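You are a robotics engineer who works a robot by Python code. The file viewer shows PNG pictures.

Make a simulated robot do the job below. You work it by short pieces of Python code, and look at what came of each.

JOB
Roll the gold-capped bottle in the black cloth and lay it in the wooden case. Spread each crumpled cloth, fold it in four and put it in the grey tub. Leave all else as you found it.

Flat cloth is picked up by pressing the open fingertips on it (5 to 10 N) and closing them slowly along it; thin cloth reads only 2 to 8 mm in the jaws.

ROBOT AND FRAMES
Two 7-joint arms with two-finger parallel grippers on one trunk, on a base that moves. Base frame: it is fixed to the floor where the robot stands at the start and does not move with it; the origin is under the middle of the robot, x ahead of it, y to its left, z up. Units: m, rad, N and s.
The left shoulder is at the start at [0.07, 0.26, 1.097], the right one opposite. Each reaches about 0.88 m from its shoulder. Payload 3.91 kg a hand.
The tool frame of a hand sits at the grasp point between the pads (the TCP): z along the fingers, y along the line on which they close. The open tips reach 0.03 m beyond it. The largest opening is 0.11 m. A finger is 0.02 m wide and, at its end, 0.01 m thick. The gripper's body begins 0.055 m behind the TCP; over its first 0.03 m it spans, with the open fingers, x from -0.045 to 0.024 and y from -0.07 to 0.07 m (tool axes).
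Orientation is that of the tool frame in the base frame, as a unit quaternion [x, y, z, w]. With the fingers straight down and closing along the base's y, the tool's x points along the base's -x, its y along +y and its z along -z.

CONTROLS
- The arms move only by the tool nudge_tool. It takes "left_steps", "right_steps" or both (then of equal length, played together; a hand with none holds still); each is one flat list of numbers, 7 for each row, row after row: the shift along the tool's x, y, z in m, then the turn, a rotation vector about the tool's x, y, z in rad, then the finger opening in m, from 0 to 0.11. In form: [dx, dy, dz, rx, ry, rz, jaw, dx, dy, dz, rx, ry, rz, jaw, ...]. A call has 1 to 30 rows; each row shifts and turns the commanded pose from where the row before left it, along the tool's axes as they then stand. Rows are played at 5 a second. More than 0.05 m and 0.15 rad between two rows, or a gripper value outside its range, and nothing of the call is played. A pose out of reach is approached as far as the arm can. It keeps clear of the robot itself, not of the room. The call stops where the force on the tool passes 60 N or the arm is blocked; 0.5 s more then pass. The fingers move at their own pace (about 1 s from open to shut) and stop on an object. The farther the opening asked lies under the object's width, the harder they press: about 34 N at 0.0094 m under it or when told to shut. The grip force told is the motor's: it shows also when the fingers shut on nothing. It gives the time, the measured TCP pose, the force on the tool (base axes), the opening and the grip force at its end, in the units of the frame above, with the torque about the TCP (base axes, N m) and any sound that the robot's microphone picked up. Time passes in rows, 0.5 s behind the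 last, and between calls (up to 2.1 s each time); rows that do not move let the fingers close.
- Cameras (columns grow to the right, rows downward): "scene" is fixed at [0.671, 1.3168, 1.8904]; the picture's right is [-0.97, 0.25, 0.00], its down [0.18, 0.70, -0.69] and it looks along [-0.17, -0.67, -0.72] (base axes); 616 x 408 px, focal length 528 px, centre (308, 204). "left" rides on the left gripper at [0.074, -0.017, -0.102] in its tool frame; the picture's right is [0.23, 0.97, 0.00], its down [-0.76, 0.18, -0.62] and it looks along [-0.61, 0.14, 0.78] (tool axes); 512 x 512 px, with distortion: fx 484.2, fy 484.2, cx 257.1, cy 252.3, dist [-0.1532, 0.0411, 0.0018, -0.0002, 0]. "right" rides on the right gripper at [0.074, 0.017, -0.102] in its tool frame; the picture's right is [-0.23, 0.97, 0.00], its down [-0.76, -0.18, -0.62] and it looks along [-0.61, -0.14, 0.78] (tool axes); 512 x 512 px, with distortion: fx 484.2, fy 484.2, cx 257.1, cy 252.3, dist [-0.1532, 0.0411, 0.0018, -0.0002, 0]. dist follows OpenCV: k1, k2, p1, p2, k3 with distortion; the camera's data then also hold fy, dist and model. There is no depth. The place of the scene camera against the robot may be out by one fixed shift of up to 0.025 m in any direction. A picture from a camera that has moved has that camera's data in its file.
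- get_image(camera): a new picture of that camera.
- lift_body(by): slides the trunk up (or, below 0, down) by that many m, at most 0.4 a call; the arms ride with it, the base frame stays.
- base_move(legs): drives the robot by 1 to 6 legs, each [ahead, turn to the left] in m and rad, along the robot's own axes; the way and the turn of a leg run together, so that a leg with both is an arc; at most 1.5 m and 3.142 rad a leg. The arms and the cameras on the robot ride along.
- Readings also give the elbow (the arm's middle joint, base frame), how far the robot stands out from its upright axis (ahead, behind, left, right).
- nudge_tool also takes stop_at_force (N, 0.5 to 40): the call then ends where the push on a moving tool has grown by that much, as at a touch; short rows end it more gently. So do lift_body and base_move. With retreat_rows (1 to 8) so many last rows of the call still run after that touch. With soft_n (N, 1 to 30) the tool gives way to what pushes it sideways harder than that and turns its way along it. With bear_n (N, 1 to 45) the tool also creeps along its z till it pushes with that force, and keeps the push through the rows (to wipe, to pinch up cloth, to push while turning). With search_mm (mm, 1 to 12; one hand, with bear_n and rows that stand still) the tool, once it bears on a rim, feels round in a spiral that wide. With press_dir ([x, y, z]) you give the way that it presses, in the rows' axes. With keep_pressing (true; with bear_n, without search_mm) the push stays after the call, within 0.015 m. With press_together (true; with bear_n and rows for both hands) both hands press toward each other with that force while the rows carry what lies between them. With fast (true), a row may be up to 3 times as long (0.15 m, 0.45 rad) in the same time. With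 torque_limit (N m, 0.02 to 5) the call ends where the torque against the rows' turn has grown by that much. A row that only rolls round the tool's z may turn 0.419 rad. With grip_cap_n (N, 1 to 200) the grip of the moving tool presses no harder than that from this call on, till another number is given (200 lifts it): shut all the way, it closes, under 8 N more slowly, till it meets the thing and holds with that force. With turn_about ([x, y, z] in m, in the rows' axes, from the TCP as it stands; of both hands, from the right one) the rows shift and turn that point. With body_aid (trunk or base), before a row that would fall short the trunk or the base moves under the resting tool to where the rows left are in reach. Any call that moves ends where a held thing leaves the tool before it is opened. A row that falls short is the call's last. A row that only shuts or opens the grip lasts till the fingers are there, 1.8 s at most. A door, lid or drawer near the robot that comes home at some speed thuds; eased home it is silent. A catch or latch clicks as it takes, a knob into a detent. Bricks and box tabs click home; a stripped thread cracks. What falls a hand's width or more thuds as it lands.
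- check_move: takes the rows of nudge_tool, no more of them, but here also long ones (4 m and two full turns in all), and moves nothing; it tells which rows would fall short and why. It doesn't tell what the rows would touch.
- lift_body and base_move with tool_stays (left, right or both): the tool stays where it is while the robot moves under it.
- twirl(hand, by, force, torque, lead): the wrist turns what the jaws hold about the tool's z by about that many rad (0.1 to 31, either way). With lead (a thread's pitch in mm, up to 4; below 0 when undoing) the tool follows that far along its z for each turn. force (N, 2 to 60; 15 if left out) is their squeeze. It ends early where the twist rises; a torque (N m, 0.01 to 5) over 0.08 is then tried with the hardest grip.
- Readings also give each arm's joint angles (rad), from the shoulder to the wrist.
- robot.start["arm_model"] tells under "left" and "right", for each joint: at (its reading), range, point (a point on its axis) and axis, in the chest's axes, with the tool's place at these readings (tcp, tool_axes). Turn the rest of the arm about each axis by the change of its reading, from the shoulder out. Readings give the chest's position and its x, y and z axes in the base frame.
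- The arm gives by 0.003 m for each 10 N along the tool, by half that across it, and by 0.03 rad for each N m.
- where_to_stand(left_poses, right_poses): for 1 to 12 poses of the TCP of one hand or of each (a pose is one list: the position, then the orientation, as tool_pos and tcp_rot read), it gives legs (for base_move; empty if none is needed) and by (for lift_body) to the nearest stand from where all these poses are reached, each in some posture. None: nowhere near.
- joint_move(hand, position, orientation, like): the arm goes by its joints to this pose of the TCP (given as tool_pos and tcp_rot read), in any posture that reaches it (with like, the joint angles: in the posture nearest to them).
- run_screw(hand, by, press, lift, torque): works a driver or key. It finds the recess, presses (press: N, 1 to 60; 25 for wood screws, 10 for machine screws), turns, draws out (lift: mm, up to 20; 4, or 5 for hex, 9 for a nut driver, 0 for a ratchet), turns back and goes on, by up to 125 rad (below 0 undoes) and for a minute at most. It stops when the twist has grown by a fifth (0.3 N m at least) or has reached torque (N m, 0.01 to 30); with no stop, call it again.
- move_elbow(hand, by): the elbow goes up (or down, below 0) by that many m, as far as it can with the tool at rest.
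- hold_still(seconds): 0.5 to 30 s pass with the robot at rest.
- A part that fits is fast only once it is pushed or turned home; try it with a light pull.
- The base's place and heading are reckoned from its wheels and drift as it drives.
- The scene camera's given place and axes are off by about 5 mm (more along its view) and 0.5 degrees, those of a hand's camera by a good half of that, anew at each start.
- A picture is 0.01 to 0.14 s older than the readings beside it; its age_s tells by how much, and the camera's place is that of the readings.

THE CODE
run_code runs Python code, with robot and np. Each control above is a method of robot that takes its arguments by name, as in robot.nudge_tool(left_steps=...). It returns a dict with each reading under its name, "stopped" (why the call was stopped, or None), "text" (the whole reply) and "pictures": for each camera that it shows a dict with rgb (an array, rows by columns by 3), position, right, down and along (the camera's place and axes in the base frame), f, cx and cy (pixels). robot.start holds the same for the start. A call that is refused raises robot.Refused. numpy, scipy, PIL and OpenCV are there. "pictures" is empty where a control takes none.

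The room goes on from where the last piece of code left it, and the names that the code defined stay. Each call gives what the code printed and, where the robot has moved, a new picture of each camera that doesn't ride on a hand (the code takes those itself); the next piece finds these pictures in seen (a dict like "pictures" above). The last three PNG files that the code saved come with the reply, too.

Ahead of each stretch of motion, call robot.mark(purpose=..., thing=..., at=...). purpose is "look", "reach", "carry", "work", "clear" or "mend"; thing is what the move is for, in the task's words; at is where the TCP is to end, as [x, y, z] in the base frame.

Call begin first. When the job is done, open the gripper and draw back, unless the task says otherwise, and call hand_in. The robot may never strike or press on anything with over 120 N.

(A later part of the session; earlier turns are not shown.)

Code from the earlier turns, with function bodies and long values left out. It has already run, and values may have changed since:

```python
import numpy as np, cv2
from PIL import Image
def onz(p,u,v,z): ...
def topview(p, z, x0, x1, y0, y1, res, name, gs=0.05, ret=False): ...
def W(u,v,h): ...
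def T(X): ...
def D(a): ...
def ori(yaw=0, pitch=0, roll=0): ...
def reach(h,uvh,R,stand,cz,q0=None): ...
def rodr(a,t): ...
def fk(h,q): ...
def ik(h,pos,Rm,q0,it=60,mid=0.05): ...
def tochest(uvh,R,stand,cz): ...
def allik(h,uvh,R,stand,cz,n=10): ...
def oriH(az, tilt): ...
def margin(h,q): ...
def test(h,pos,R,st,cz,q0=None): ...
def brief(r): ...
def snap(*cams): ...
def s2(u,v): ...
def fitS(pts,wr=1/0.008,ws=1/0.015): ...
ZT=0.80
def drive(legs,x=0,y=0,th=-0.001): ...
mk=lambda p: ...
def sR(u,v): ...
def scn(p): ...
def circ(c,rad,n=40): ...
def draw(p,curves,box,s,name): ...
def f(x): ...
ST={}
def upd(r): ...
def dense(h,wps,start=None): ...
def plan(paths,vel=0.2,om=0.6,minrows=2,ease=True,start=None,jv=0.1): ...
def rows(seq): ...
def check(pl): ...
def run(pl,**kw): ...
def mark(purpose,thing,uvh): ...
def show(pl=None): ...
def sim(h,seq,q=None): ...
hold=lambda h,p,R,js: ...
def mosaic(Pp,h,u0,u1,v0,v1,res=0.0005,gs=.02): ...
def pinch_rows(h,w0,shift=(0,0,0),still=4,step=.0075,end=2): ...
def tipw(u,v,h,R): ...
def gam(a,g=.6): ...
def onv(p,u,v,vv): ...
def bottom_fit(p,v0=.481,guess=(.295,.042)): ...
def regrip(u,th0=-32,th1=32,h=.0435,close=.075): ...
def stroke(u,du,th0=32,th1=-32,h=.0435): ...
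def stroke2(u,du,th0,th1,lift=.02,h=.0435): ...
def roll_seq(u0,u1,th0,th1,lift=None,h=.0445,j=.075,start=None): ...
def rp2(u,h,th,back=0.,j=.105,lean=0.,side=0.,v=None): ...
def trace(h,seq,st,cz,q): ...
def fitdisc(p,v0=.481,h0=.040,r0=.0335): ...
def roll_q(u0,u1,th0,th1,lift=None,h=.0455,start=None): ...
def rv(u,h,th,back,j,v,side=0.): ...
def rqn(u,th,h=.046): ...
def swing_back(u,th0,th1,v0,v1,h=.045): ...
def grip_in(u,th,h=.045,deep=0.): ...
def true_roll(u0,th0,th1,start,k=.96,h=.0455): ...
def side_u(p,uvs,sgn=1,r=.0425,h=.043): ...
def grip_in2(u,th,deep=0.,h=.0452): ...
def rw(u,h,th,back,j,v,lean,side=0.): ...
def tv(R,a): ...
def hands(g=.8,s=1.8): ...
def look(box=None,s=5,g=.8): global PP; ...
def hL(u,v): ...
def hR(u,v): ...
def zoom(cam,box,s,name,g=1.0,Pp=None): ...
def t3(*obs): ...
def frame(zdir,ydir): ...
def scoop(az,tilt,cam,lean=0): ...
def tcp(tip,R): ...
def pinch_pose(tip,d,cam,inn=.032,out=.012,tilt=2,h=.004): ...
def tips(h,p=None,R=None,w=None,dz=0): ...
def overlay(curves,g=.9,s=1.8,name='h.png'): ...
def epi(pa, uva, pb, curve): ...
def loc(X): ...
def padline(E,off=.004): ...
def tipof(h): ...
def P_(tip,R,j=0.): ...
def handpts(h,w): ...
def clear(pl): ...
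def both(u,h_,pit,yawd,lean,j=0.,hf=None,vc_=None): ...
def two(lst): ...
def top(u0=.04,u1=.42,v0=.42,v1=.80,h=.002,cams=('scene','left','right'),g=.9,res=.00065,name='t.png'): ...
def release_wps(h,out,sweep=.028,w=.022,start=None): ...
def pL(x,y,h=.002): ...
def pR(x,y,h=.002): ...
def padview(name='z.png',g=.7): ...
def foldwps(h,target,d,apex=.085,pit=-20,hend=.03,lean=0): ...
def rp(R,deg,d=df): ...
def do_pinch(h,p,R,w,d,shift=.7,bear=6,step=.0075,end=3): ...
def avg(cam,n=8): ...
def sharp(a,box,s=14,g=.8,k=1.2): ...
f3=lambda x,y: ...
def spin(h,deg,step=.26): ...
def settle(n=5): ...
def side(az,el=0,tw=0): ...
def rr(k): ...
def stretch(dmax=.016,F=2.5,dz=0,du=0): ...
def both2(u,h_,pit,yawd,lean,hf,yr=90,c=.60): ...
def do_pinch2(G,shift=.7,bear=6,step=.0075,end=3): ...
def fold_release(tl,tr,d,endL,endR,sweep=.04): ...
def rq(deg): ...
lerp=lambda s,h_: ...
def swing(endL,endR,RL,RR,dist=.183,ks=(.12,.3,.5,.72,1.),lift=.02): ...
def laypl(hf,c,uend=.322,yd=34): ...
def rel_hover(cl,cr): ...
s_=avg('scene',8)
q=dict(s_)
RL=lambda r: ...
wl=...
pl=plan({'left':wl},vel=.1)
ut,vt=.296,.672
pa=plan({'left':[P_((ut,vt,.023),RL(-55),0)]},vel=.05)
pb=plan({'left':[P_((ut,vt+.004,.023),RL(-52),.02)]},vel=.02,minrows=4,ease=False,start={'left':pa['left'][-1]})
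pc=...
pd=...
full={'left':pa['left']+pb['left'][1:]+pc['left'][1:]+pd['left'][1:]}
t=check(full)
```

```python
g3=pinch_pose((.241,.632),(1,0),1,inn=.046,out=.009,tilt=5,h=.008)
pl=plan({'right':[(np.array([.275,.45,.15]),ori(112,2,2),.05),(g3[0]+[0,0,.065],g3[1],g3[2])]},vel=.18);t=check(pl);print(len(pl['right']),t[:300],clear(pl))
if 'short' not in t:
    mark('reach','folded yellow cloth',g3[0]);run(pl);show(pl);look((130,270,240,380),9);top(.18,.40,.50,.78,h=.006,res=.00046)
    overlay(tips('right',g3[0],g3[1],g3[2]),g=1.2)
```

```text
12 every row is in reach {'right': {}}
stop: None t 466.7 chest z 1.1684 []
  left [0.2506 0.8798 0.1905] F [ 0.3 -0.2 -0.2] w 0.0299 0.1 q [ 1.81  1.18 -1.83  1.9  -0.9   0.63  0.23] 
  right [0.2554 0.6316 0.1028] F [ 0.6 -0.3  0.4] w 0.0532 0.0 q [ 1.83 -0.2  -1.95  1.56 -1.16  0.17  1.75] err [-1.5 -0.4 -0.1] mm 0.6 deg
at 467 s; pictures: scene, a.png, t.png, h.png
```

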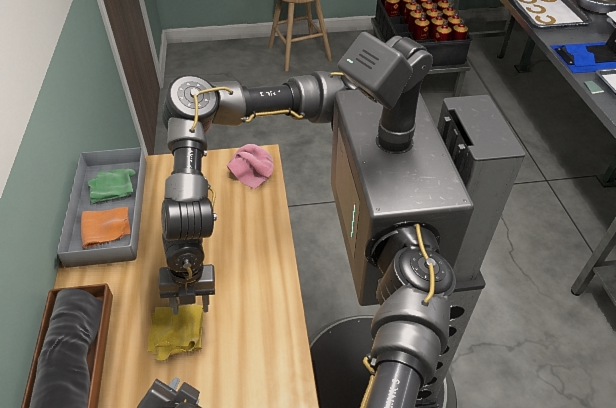

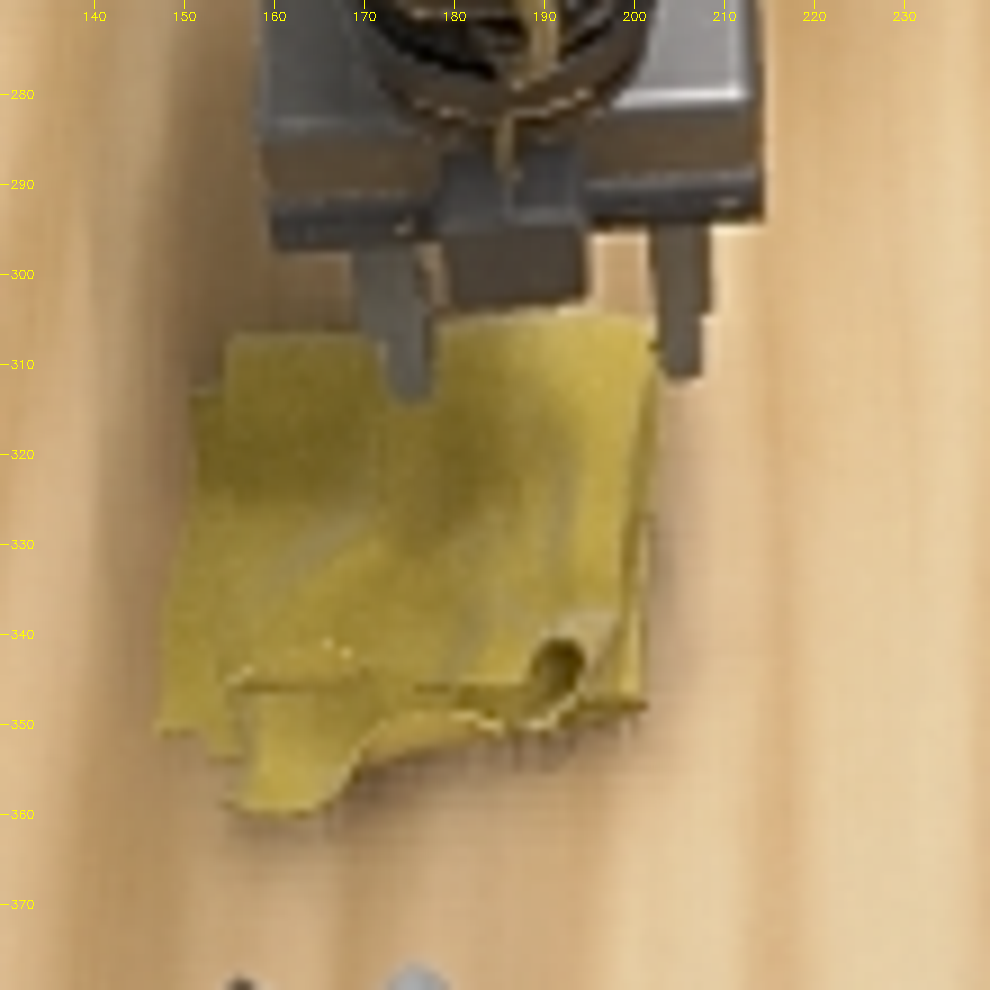

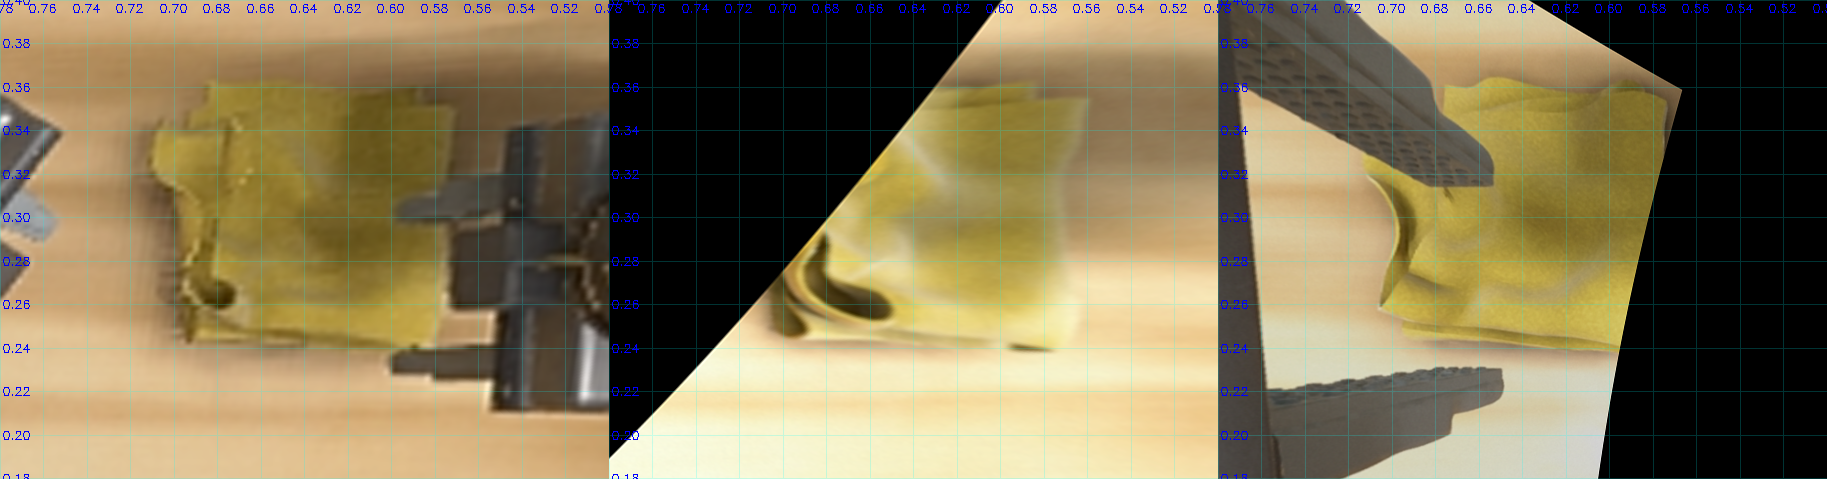

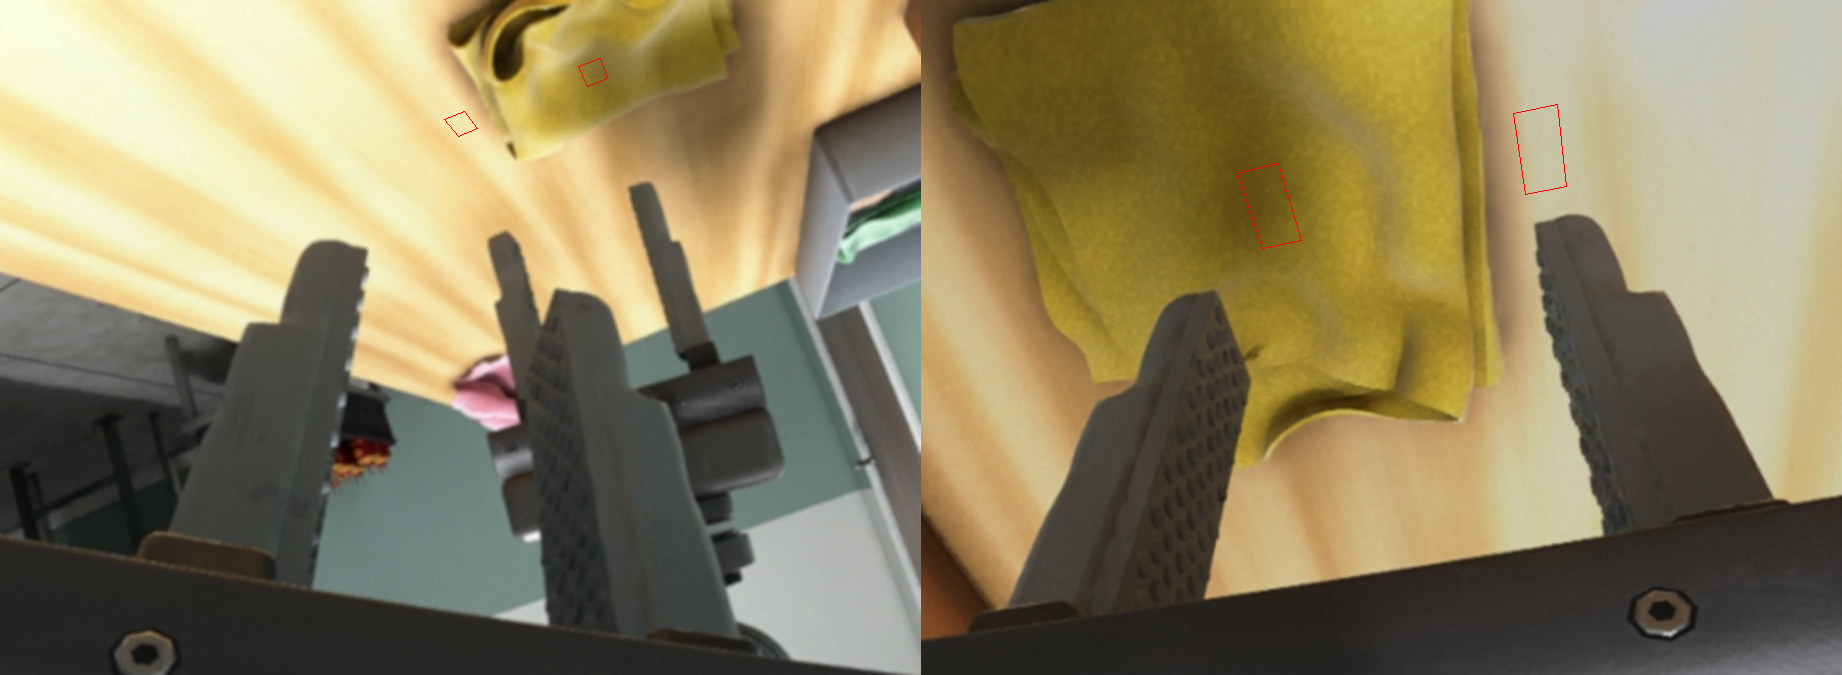

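```python
g3=pinch_pose((.241,.634),(1,0),1,inn=.047,out=.008,tilt=5,h=.008)
do_pinch('right',*g3,end=5)
if ST['r']['right_grasp_force']<12:
    sq={'right':[(ST['right']['p']+[0,0,z],ST['right']['R'],0.) for z in(0,.0006,.0012,.0012,.0012)]};run(sq);show()
look((130,270,240,380),9)
```

```text
stop: None t 471.4 chest z 1.1684 []
  left [0.2499 0.88   0.1907] F [ 0.4  0.  -0.2] w 0.0299 0.1 q [ 1.81  1.18 -1.83  1.9  -0.9   0.63  0.23] 
  right [0.2769 0.6343 0.0365] F [-0.6  1.2  6.1] w 0.0046 22.2 q [ 1.69 -0.23 -2.04  1.4  -1.11  0.1   1.66] err [ 0.2  0.2 -1.9] mm 0.5 deg
[-1.7, 0.3, 7.62]
at 471 s; pictures: scene, h.png, a.png
```

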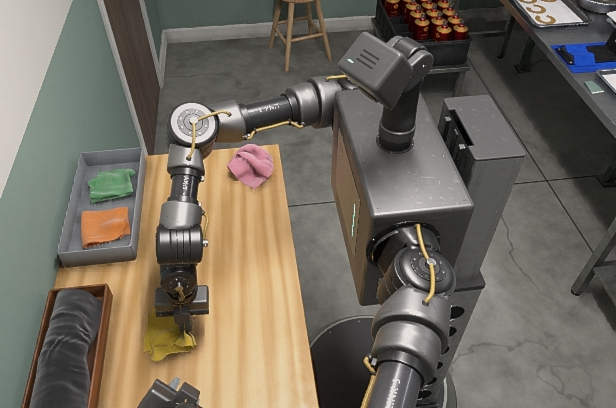

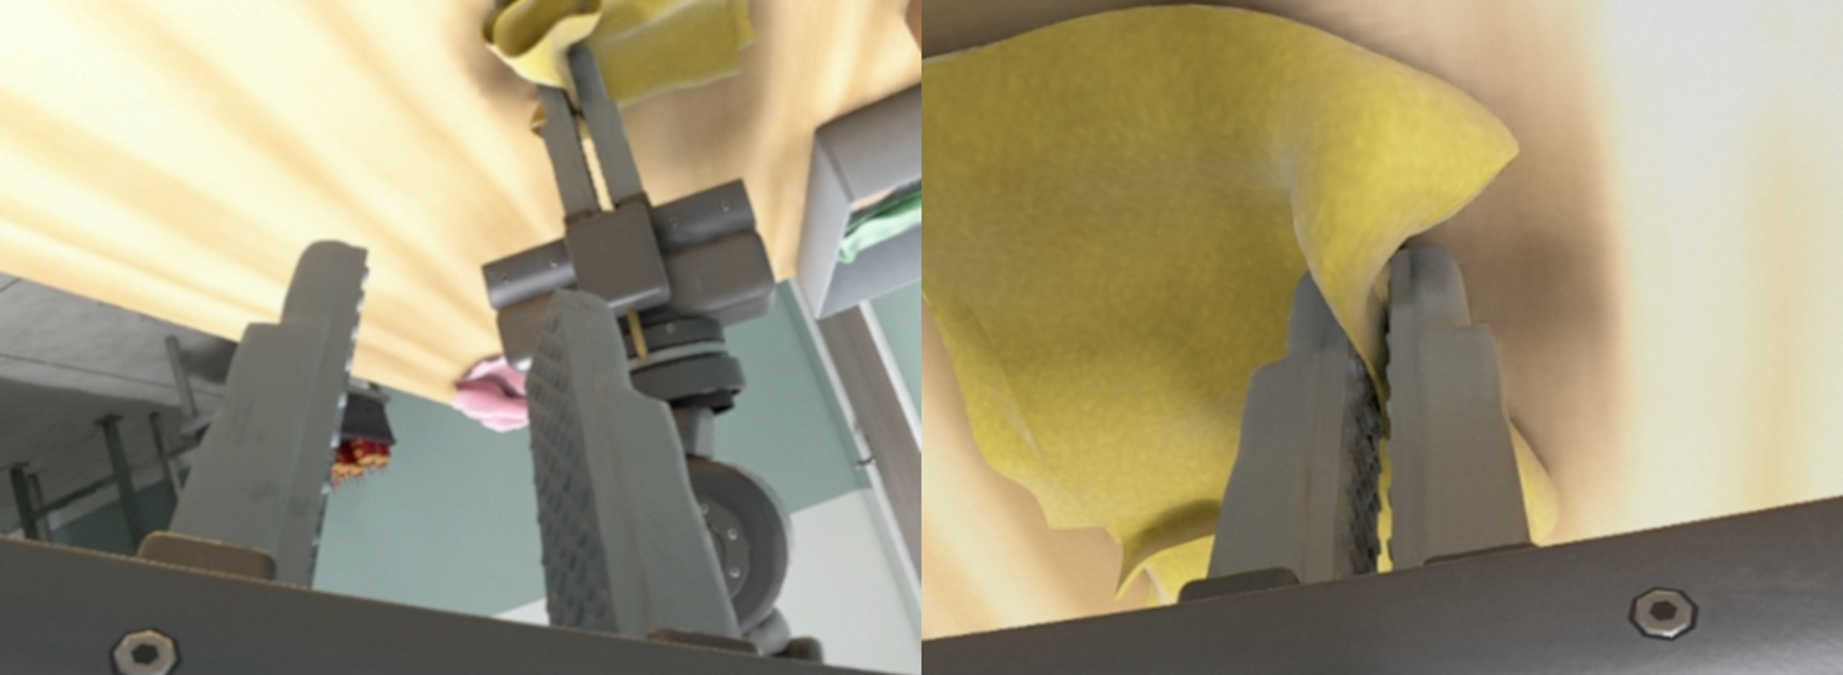

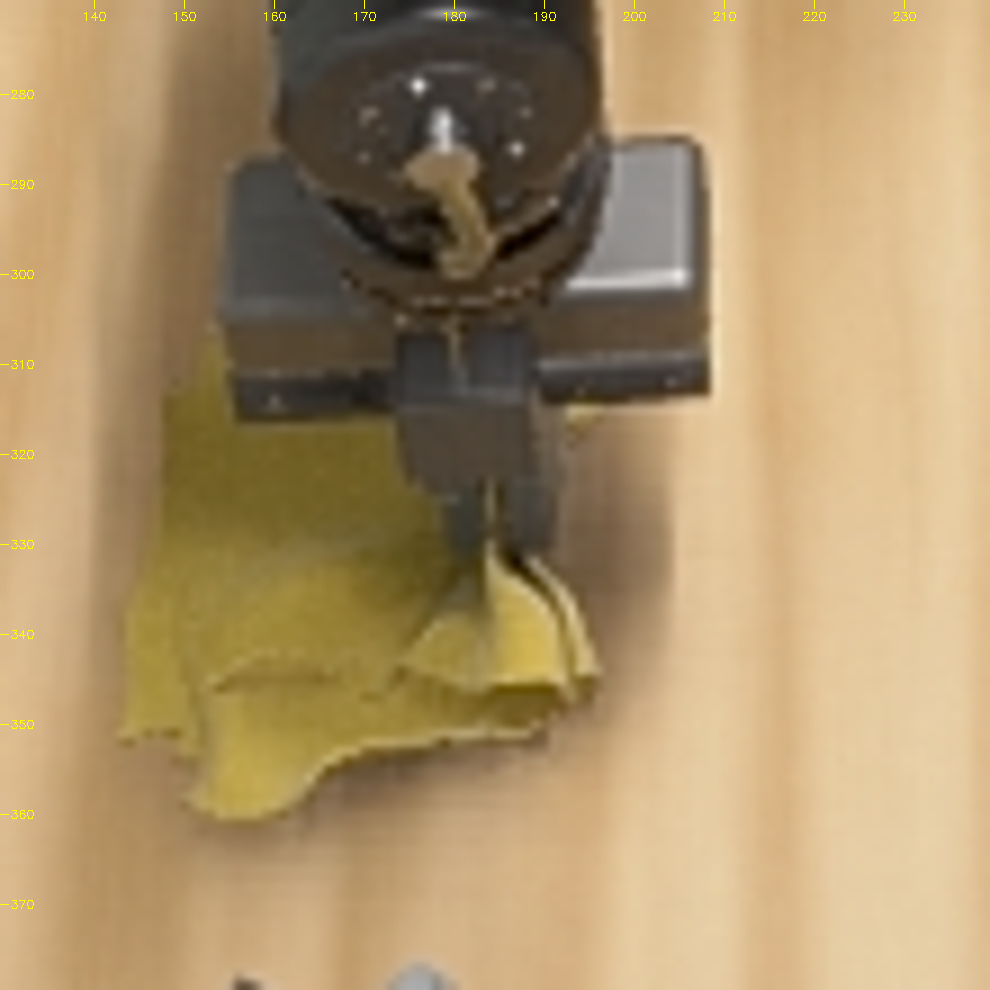

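```python
tg=tipof('right');Rg=ST['right']['R']
pl=plan({'right':[P_(tg+[0.004,0,.03],Rg,0),P_(tg+[.022,0,.075],ori(90,8,0),0)]},vel=.08)
mark('carry','folded yellow cloth',(.45,.30,.05));run(pl);show(pl);look((130,270,240,380),9)
a=avg('left',3);Image.fromarray(sharp(a['rgb'],(240,0,440,180),5,1.1,.8)).save('b.png')
```

```text
stop: None t 473.1 chest z 1.1684 []
  left [0.2506 0.8799 0.1904] F [ 0.3 -0.1 -0.1] w 0.0299 0.1 q [ 1.81  1.18 -1.83  1.9  -0.9   0.63  0.23] 
  right [0.2983 0.634  0.1082] F [ 0.4  0.1 -0.4] w 0.0031 34.4 q [ 1.82 -0.21 -1.96  1.4  -1.18  0.18  1.62] err [ 0.8 -0.4 -3.1] mm 0.7 deg
at 473 s; pictures: scene, h.png, a.png, b.png
```

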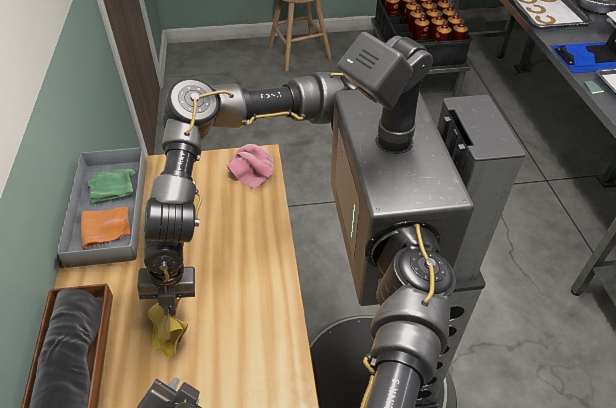

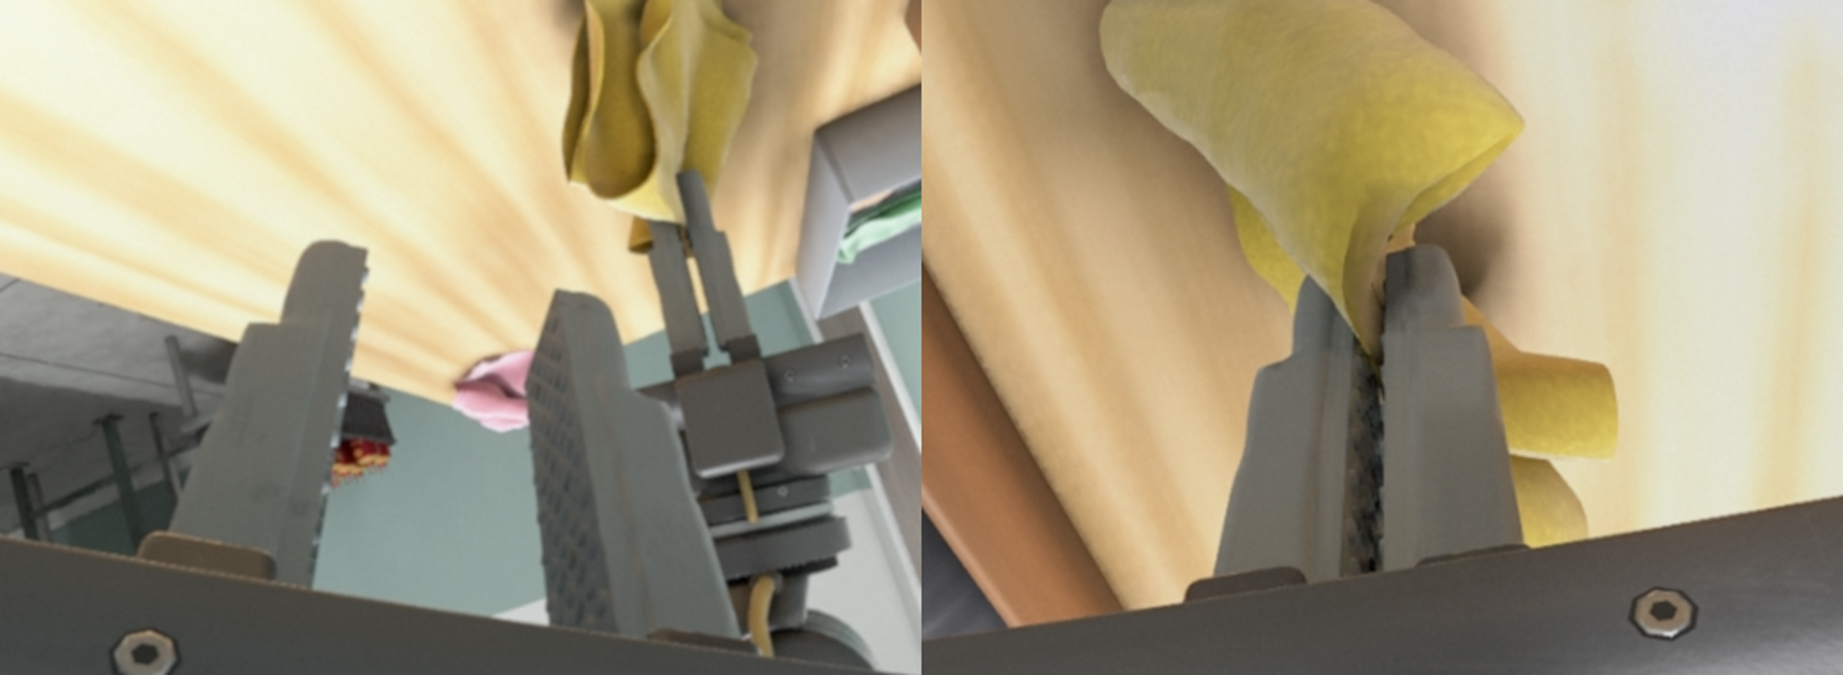

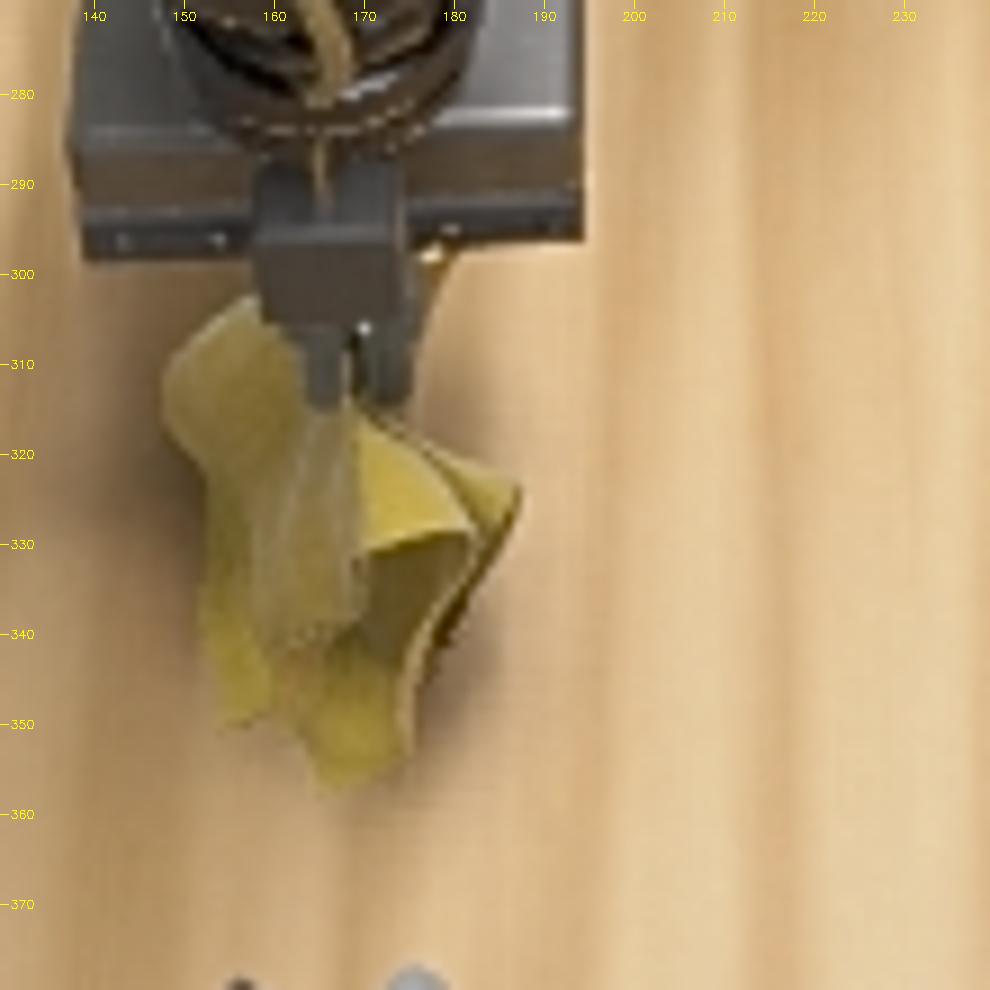

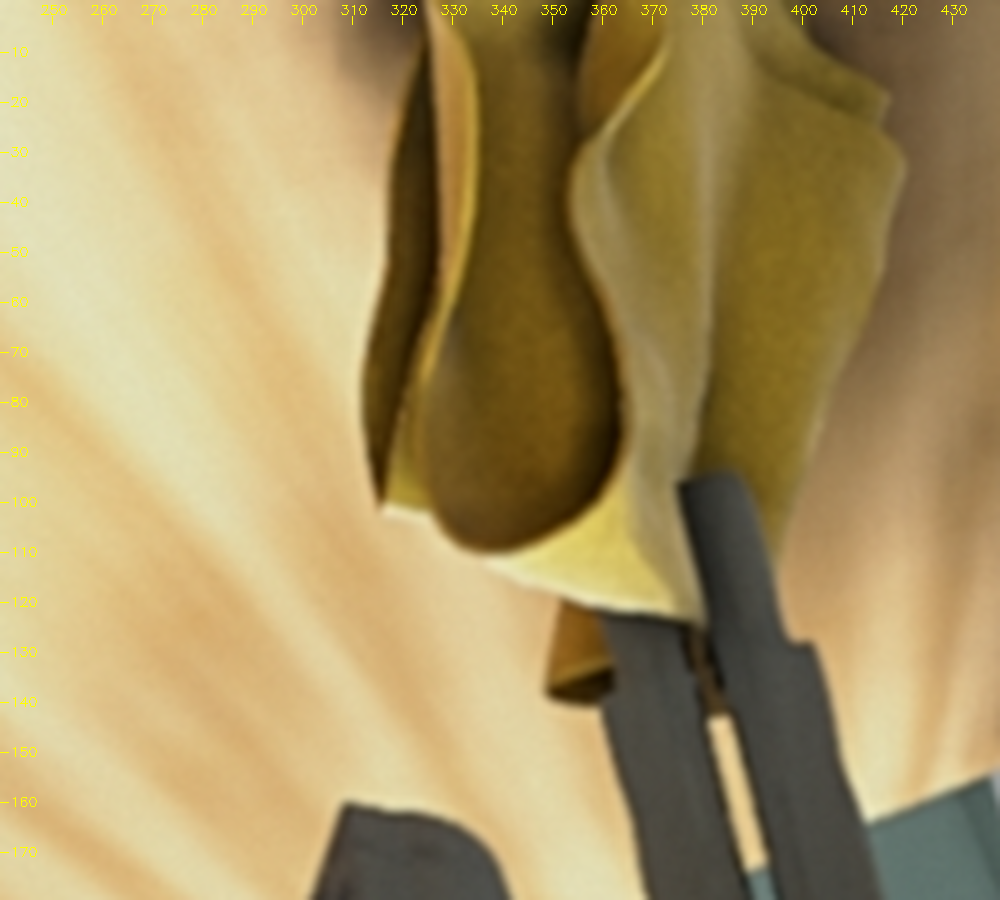

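```python
wr=[P_((.315,.625,.125),ori(90,9,0),0),P_((.35,.53,.185),ori(90,14,0),0),P_((.45,.37,.192),ori(90,22,0),0),P_((.54,.304,.165),ori(90,28,0),0)]
pl=plan({'right':wr},vel=.13);t=check(pl);print(len(pl['right']),t[:300],clear(pl))
if 'short' not in t:
    run(pl);show(pl);settle(4);look((50,140,180,280),8)
```

```text
20 every row is in reach {'right': {}}
stop: None t 477.4 chest z 1.1684 []
  left [0.2506 0.8798 0.1905] F [ 0.   0.  -0.1] w 0.0299 0.0 q [ 1.81  1.18 -1.83  1.9  -0.9   0.63  0.23] 
  right [0.5243 0.3031 0.1924] F [ 0.7  0.3 -0.1] w 0.0031 34.1 q [ 1.91  0.38 -2.15  1.19 -0.93  0.08  0.89] err [-1.6 -0.9  0.9] mm 0.4 deg
changed px 0
at 478 s; pictures: scene, h.png, a.png
```

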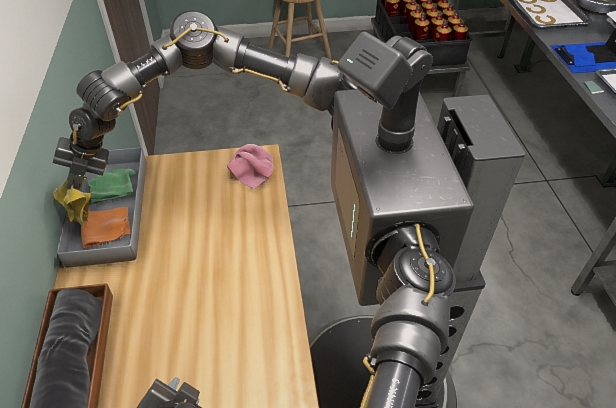

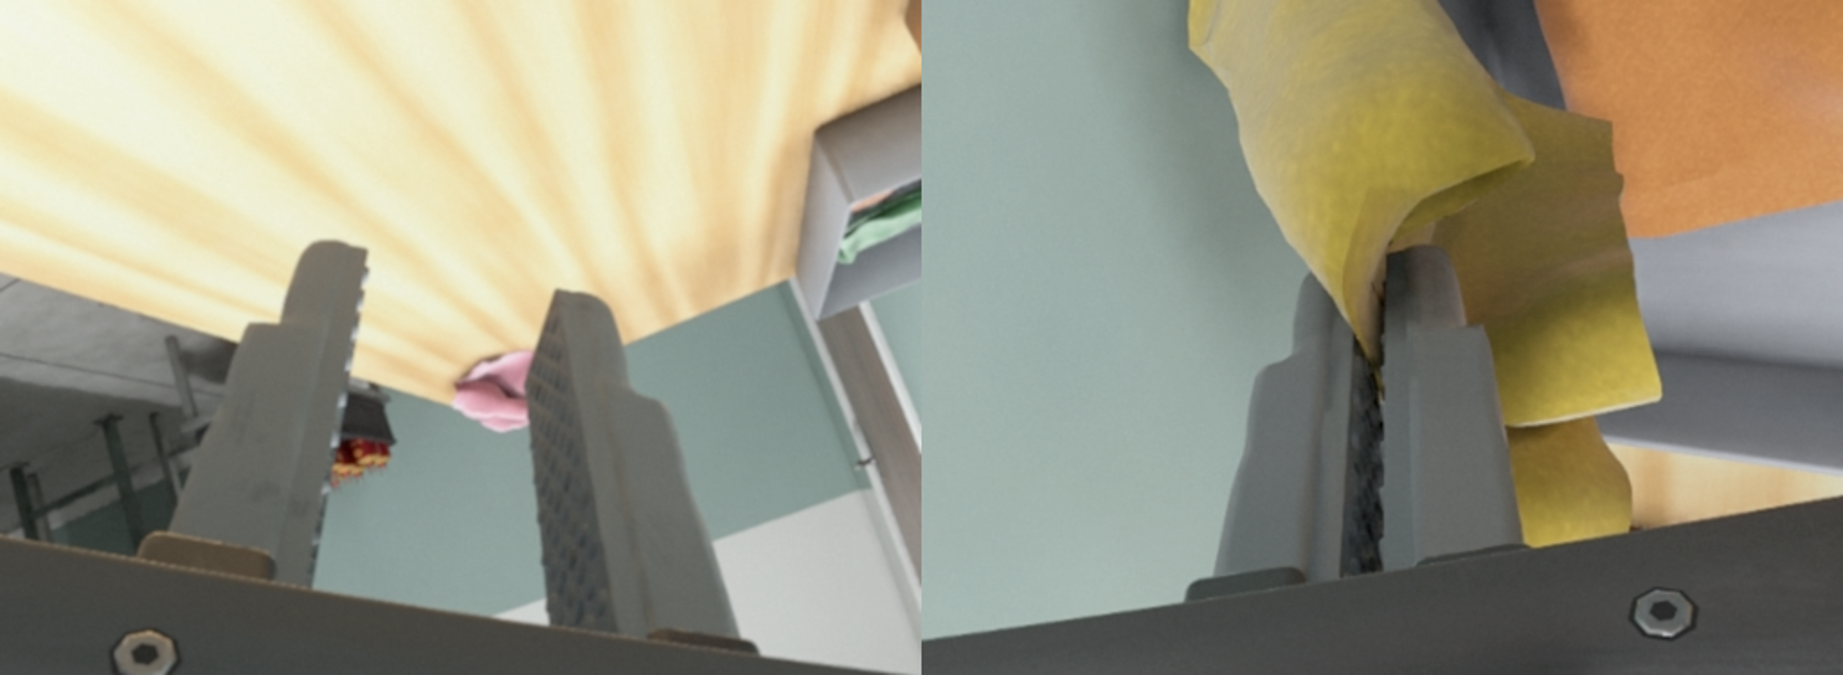

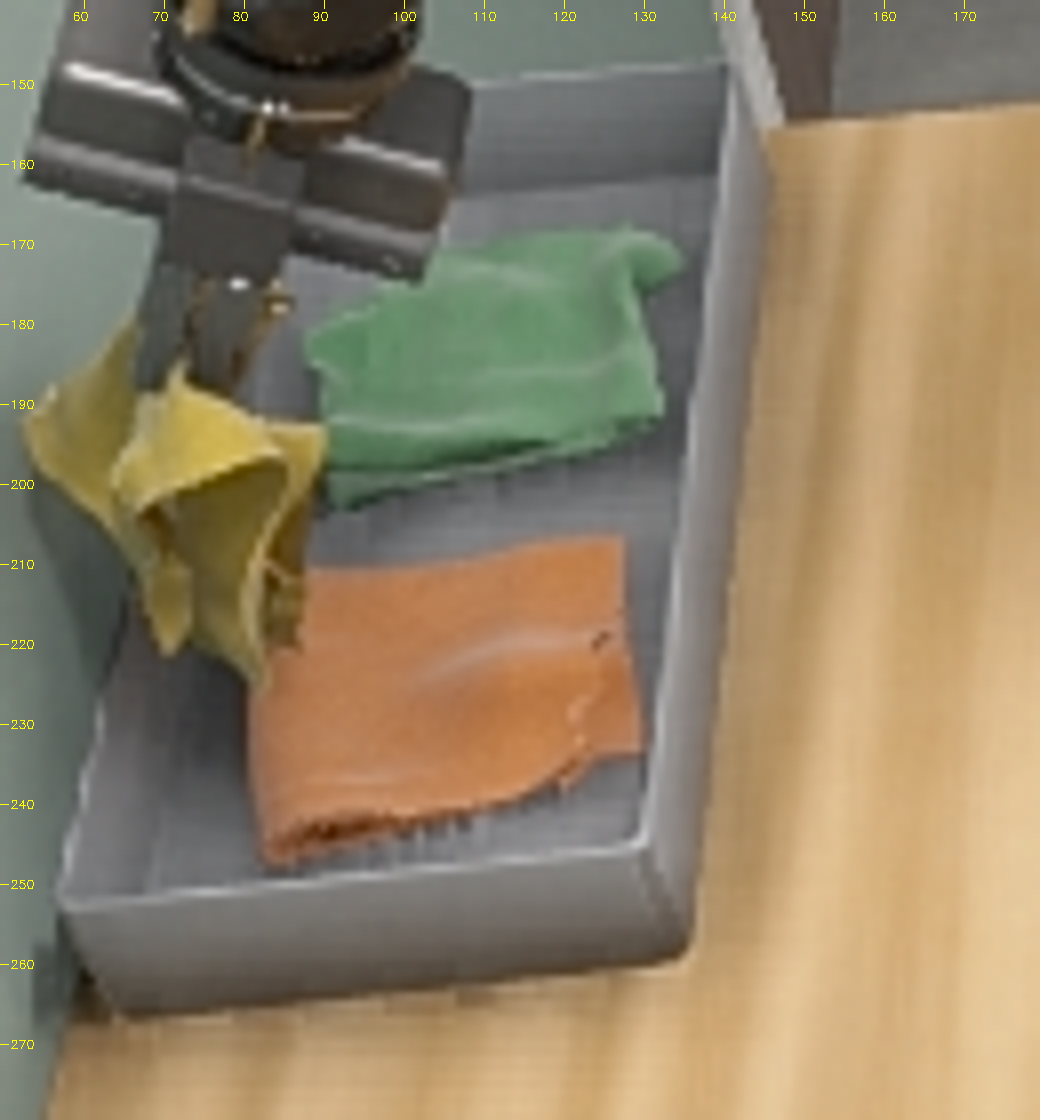

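```python
s_=PP['scene'];b=PP['right'];hr=lambda x,y:((x-921.6)/1.8,y/1.8)
print('spine far',t3((s_,53,193),(b,*hr(1190,45))))
print('low fold end',t3((s_,90,193),(b,*hr(1660,397))))
print('low corner',t3((s_,87,220),(b,*hr(1612,122))))
print('centre',t3((s_,85,176),(b,*hr(1533,157))))
for nm,p in(('c2',(82.5,226)),('c3',(70.5,221))): print(nm,[T(onz(s_,*p,ZT+h_)).round(3) for h_ in(.06,.08,.1)])
```

```text
spine far (array([0.6045, 0.2647, 0.1161]), array([2.2, 2.2]))
low fold end (array([0.4925, 0.3212, 0.157 ]), array([1.1, 1.1]))
low corner (array([0.5308, 0.3121, 0.0522]), array([0.8, 0.8]))
centre (array([0.5055, 0.2733, 0.1705]), array([0.6, 0.6]))
c2 [array([0.535, 0.339, 0.06 ]), array([0.527, 0.358, 0.08 ]), array([0.518, 0.376, 0.1  ])]
c3 [array([0.568, 0.318, 0.06 ]), array([0.559, 0.337, 0.08 ]), array([0.55 , 0.355, 0.1  ])]
at 478 s; pictures: none, as the robot has not moved
```

```python
S=[(.535,.326,.138,26),(.52,.322,.112,24),(.495,.312,.085,22),(.475,.302,.056,20),(.467,.298,.034,18)]
pl=plan({'right':[P_(s[:3],ori(90,s[3],0),0) for s in S]},vel=.07);t=check(pl);print(len(pl['right']),t[:300],clear(pl))
if 'short' not in t:
    run(pl);show(pl);look((50,140,180,280),8)
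```

```text
14 every row is in reach {'right': {'tubF': (0.029, 13)}}
stop: None t 481.2 chest z 1.1682 []
  left [0.2505 0.8801 0.1902] F [ 0.   0.1 -0.2] w 0.0299 0.1 q [ 1.81  1.18 -1.83  1.9  -0.9   0.63  0.23] 
  right [0.4577 0.2985 0.063 ] F [0.5 0.  0. ] w 0.0031 33.5 q [ 1.75  0.43 -2.19  1.34 -0.89  0.02  0.96] err [0.  0.5 0.5] mm 0.3 deg
at 481 s; pictures: scene, h.png, a.png
```

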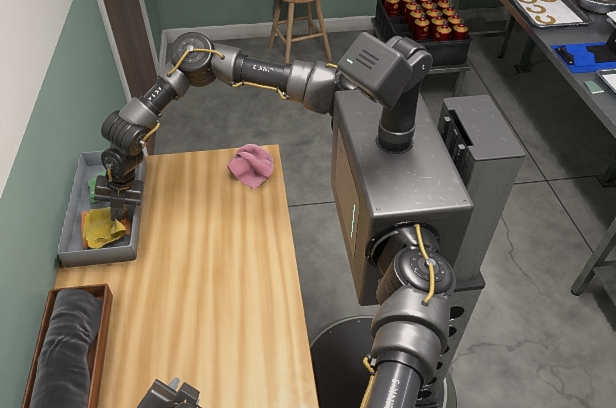

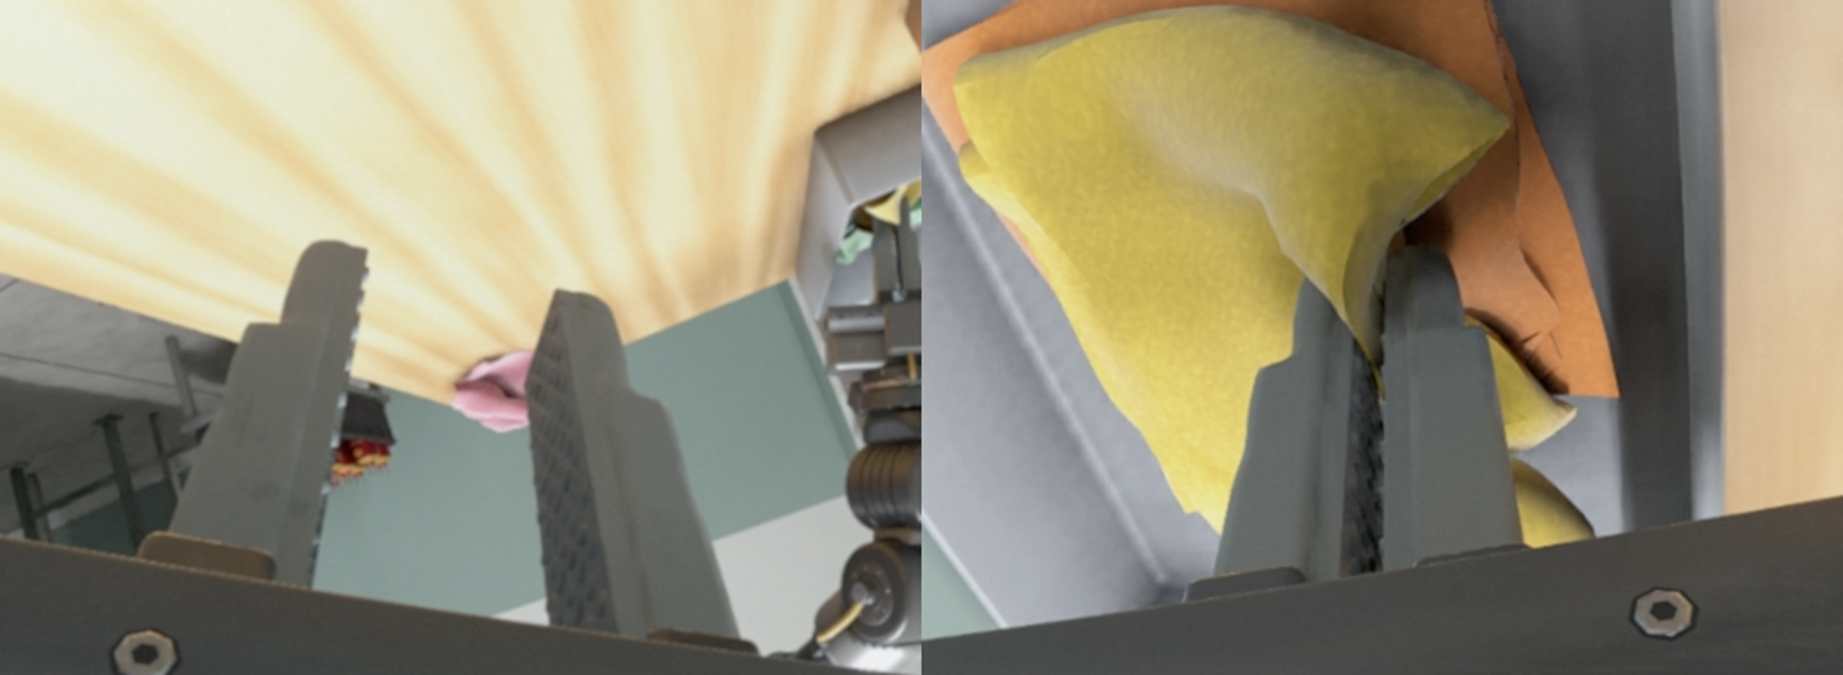

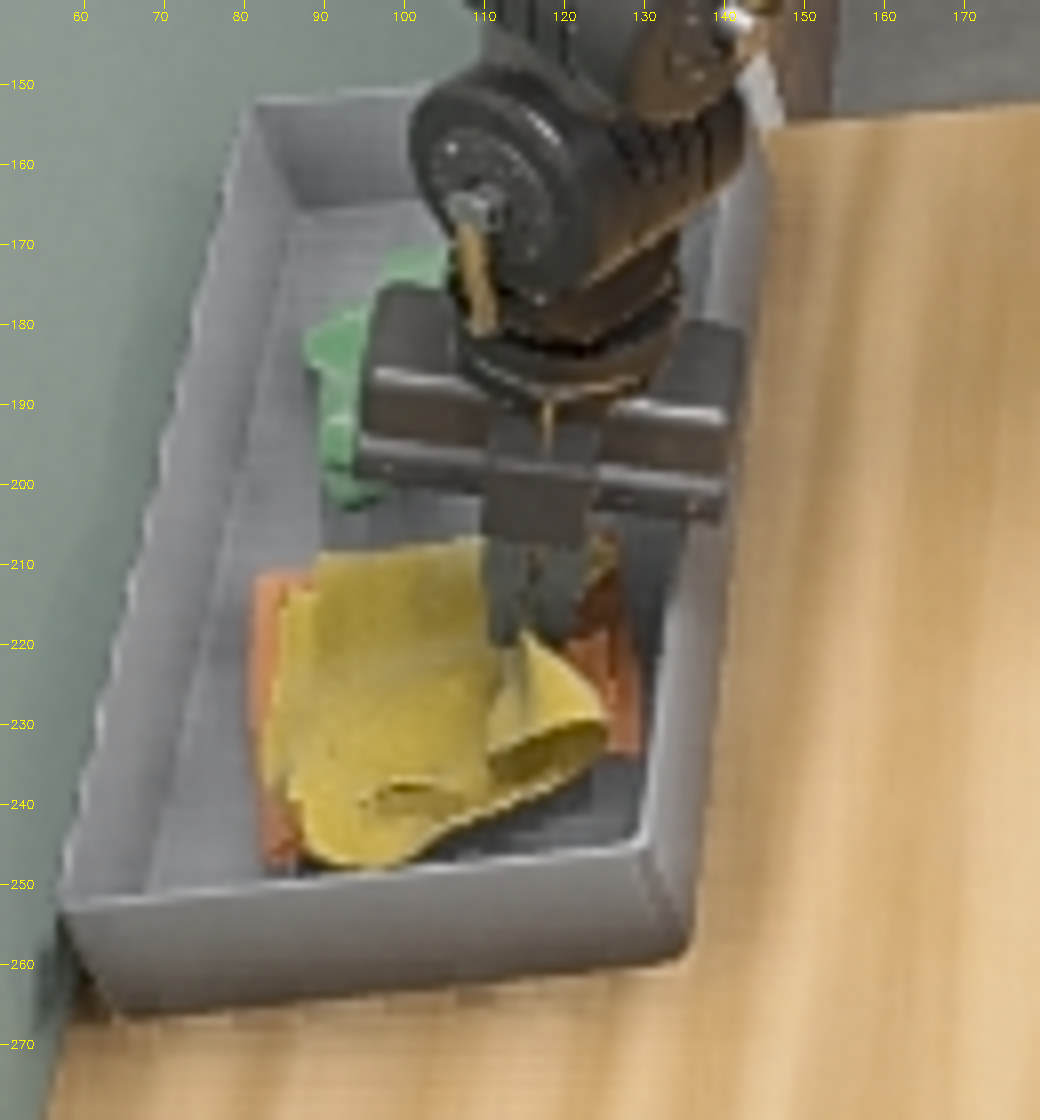

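```python
pa=plan({'right':[P_((.468,.298,.025),ori(90,17,0),0)]},vel=.04)
pb=plan({'right':[P_((.468,.298,.026),ori(90,15,0),.024)]},vel=.02,minrows=4,ease=False,start={'right':pa['right'][-1]})
pc=plan({'right':[P_((.459,.298,.027),ori(90,10,0),.024),P_((.455,.298,.05),ori(90,6,0),.024),P_((.445,.295,.105),ori(92,4,0),.028),P_((.39,.27,.135),ori(105,2,0),.035)]},vel=.09,start={'right':pb['right'][-1]})
full={'right':pa['right']+pb['right'][1:]+pc['right'][1:]};t=check(full);print(len(full['right']),t[:300],clear(full))
if 'short' not in t:
    mark('clear','folded yellow cloth',full['right'][-1][0]);run(full);show(full);look((50,140,180,280),8)
    gP=pinch_pose((.093,.203),(0,-1),-1,inn=.032,out=.011);print(gP[0],tv(gP[1],[1,0,0]))
    pp=plan({'right':[(gP[0]+[0,0,.07],gP[1],gP[2]),(gP[0],gP[1],gP[2])]},vel=.2);print(check(pp))
```

```text
18 every row is in reach {'right': {'tubF': (0.012, 9)}}
stop: None t 485.2 chest z 1.1684 []
  left [0.2505 0.88   0.1903] F [ 0.2  0.2 -0.1] w 0.0299 0.1 q [ 1.81  1.18 -1.83  1.9  -0.9   0.63  0.23] 
  right [0.389  0.2699 0.1655] F [0.6 0.2 0.4] w 0.036 0.0 q [ 1.96  0.5  -2.14  1.42 -1.22  0.37  0.64] err [ 0.  -0.1  0.5] mm 0.4 deg
[0.093      0.19354698 0.03398172] [ 1.00000000e+00  2.64953791e-16 -3.03576608e-18]
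right hand would fall short: row 10, 11 (row 10: joint 3, 4 at its end (1 is at the shoulder); short by 0.017 m and 0.122 rad; another posture of the arm reaches the last pose; with body_aid the robot looks for a place from which the rows are in reach)
at 485 s; pictures: scene, h.png, a.png
```

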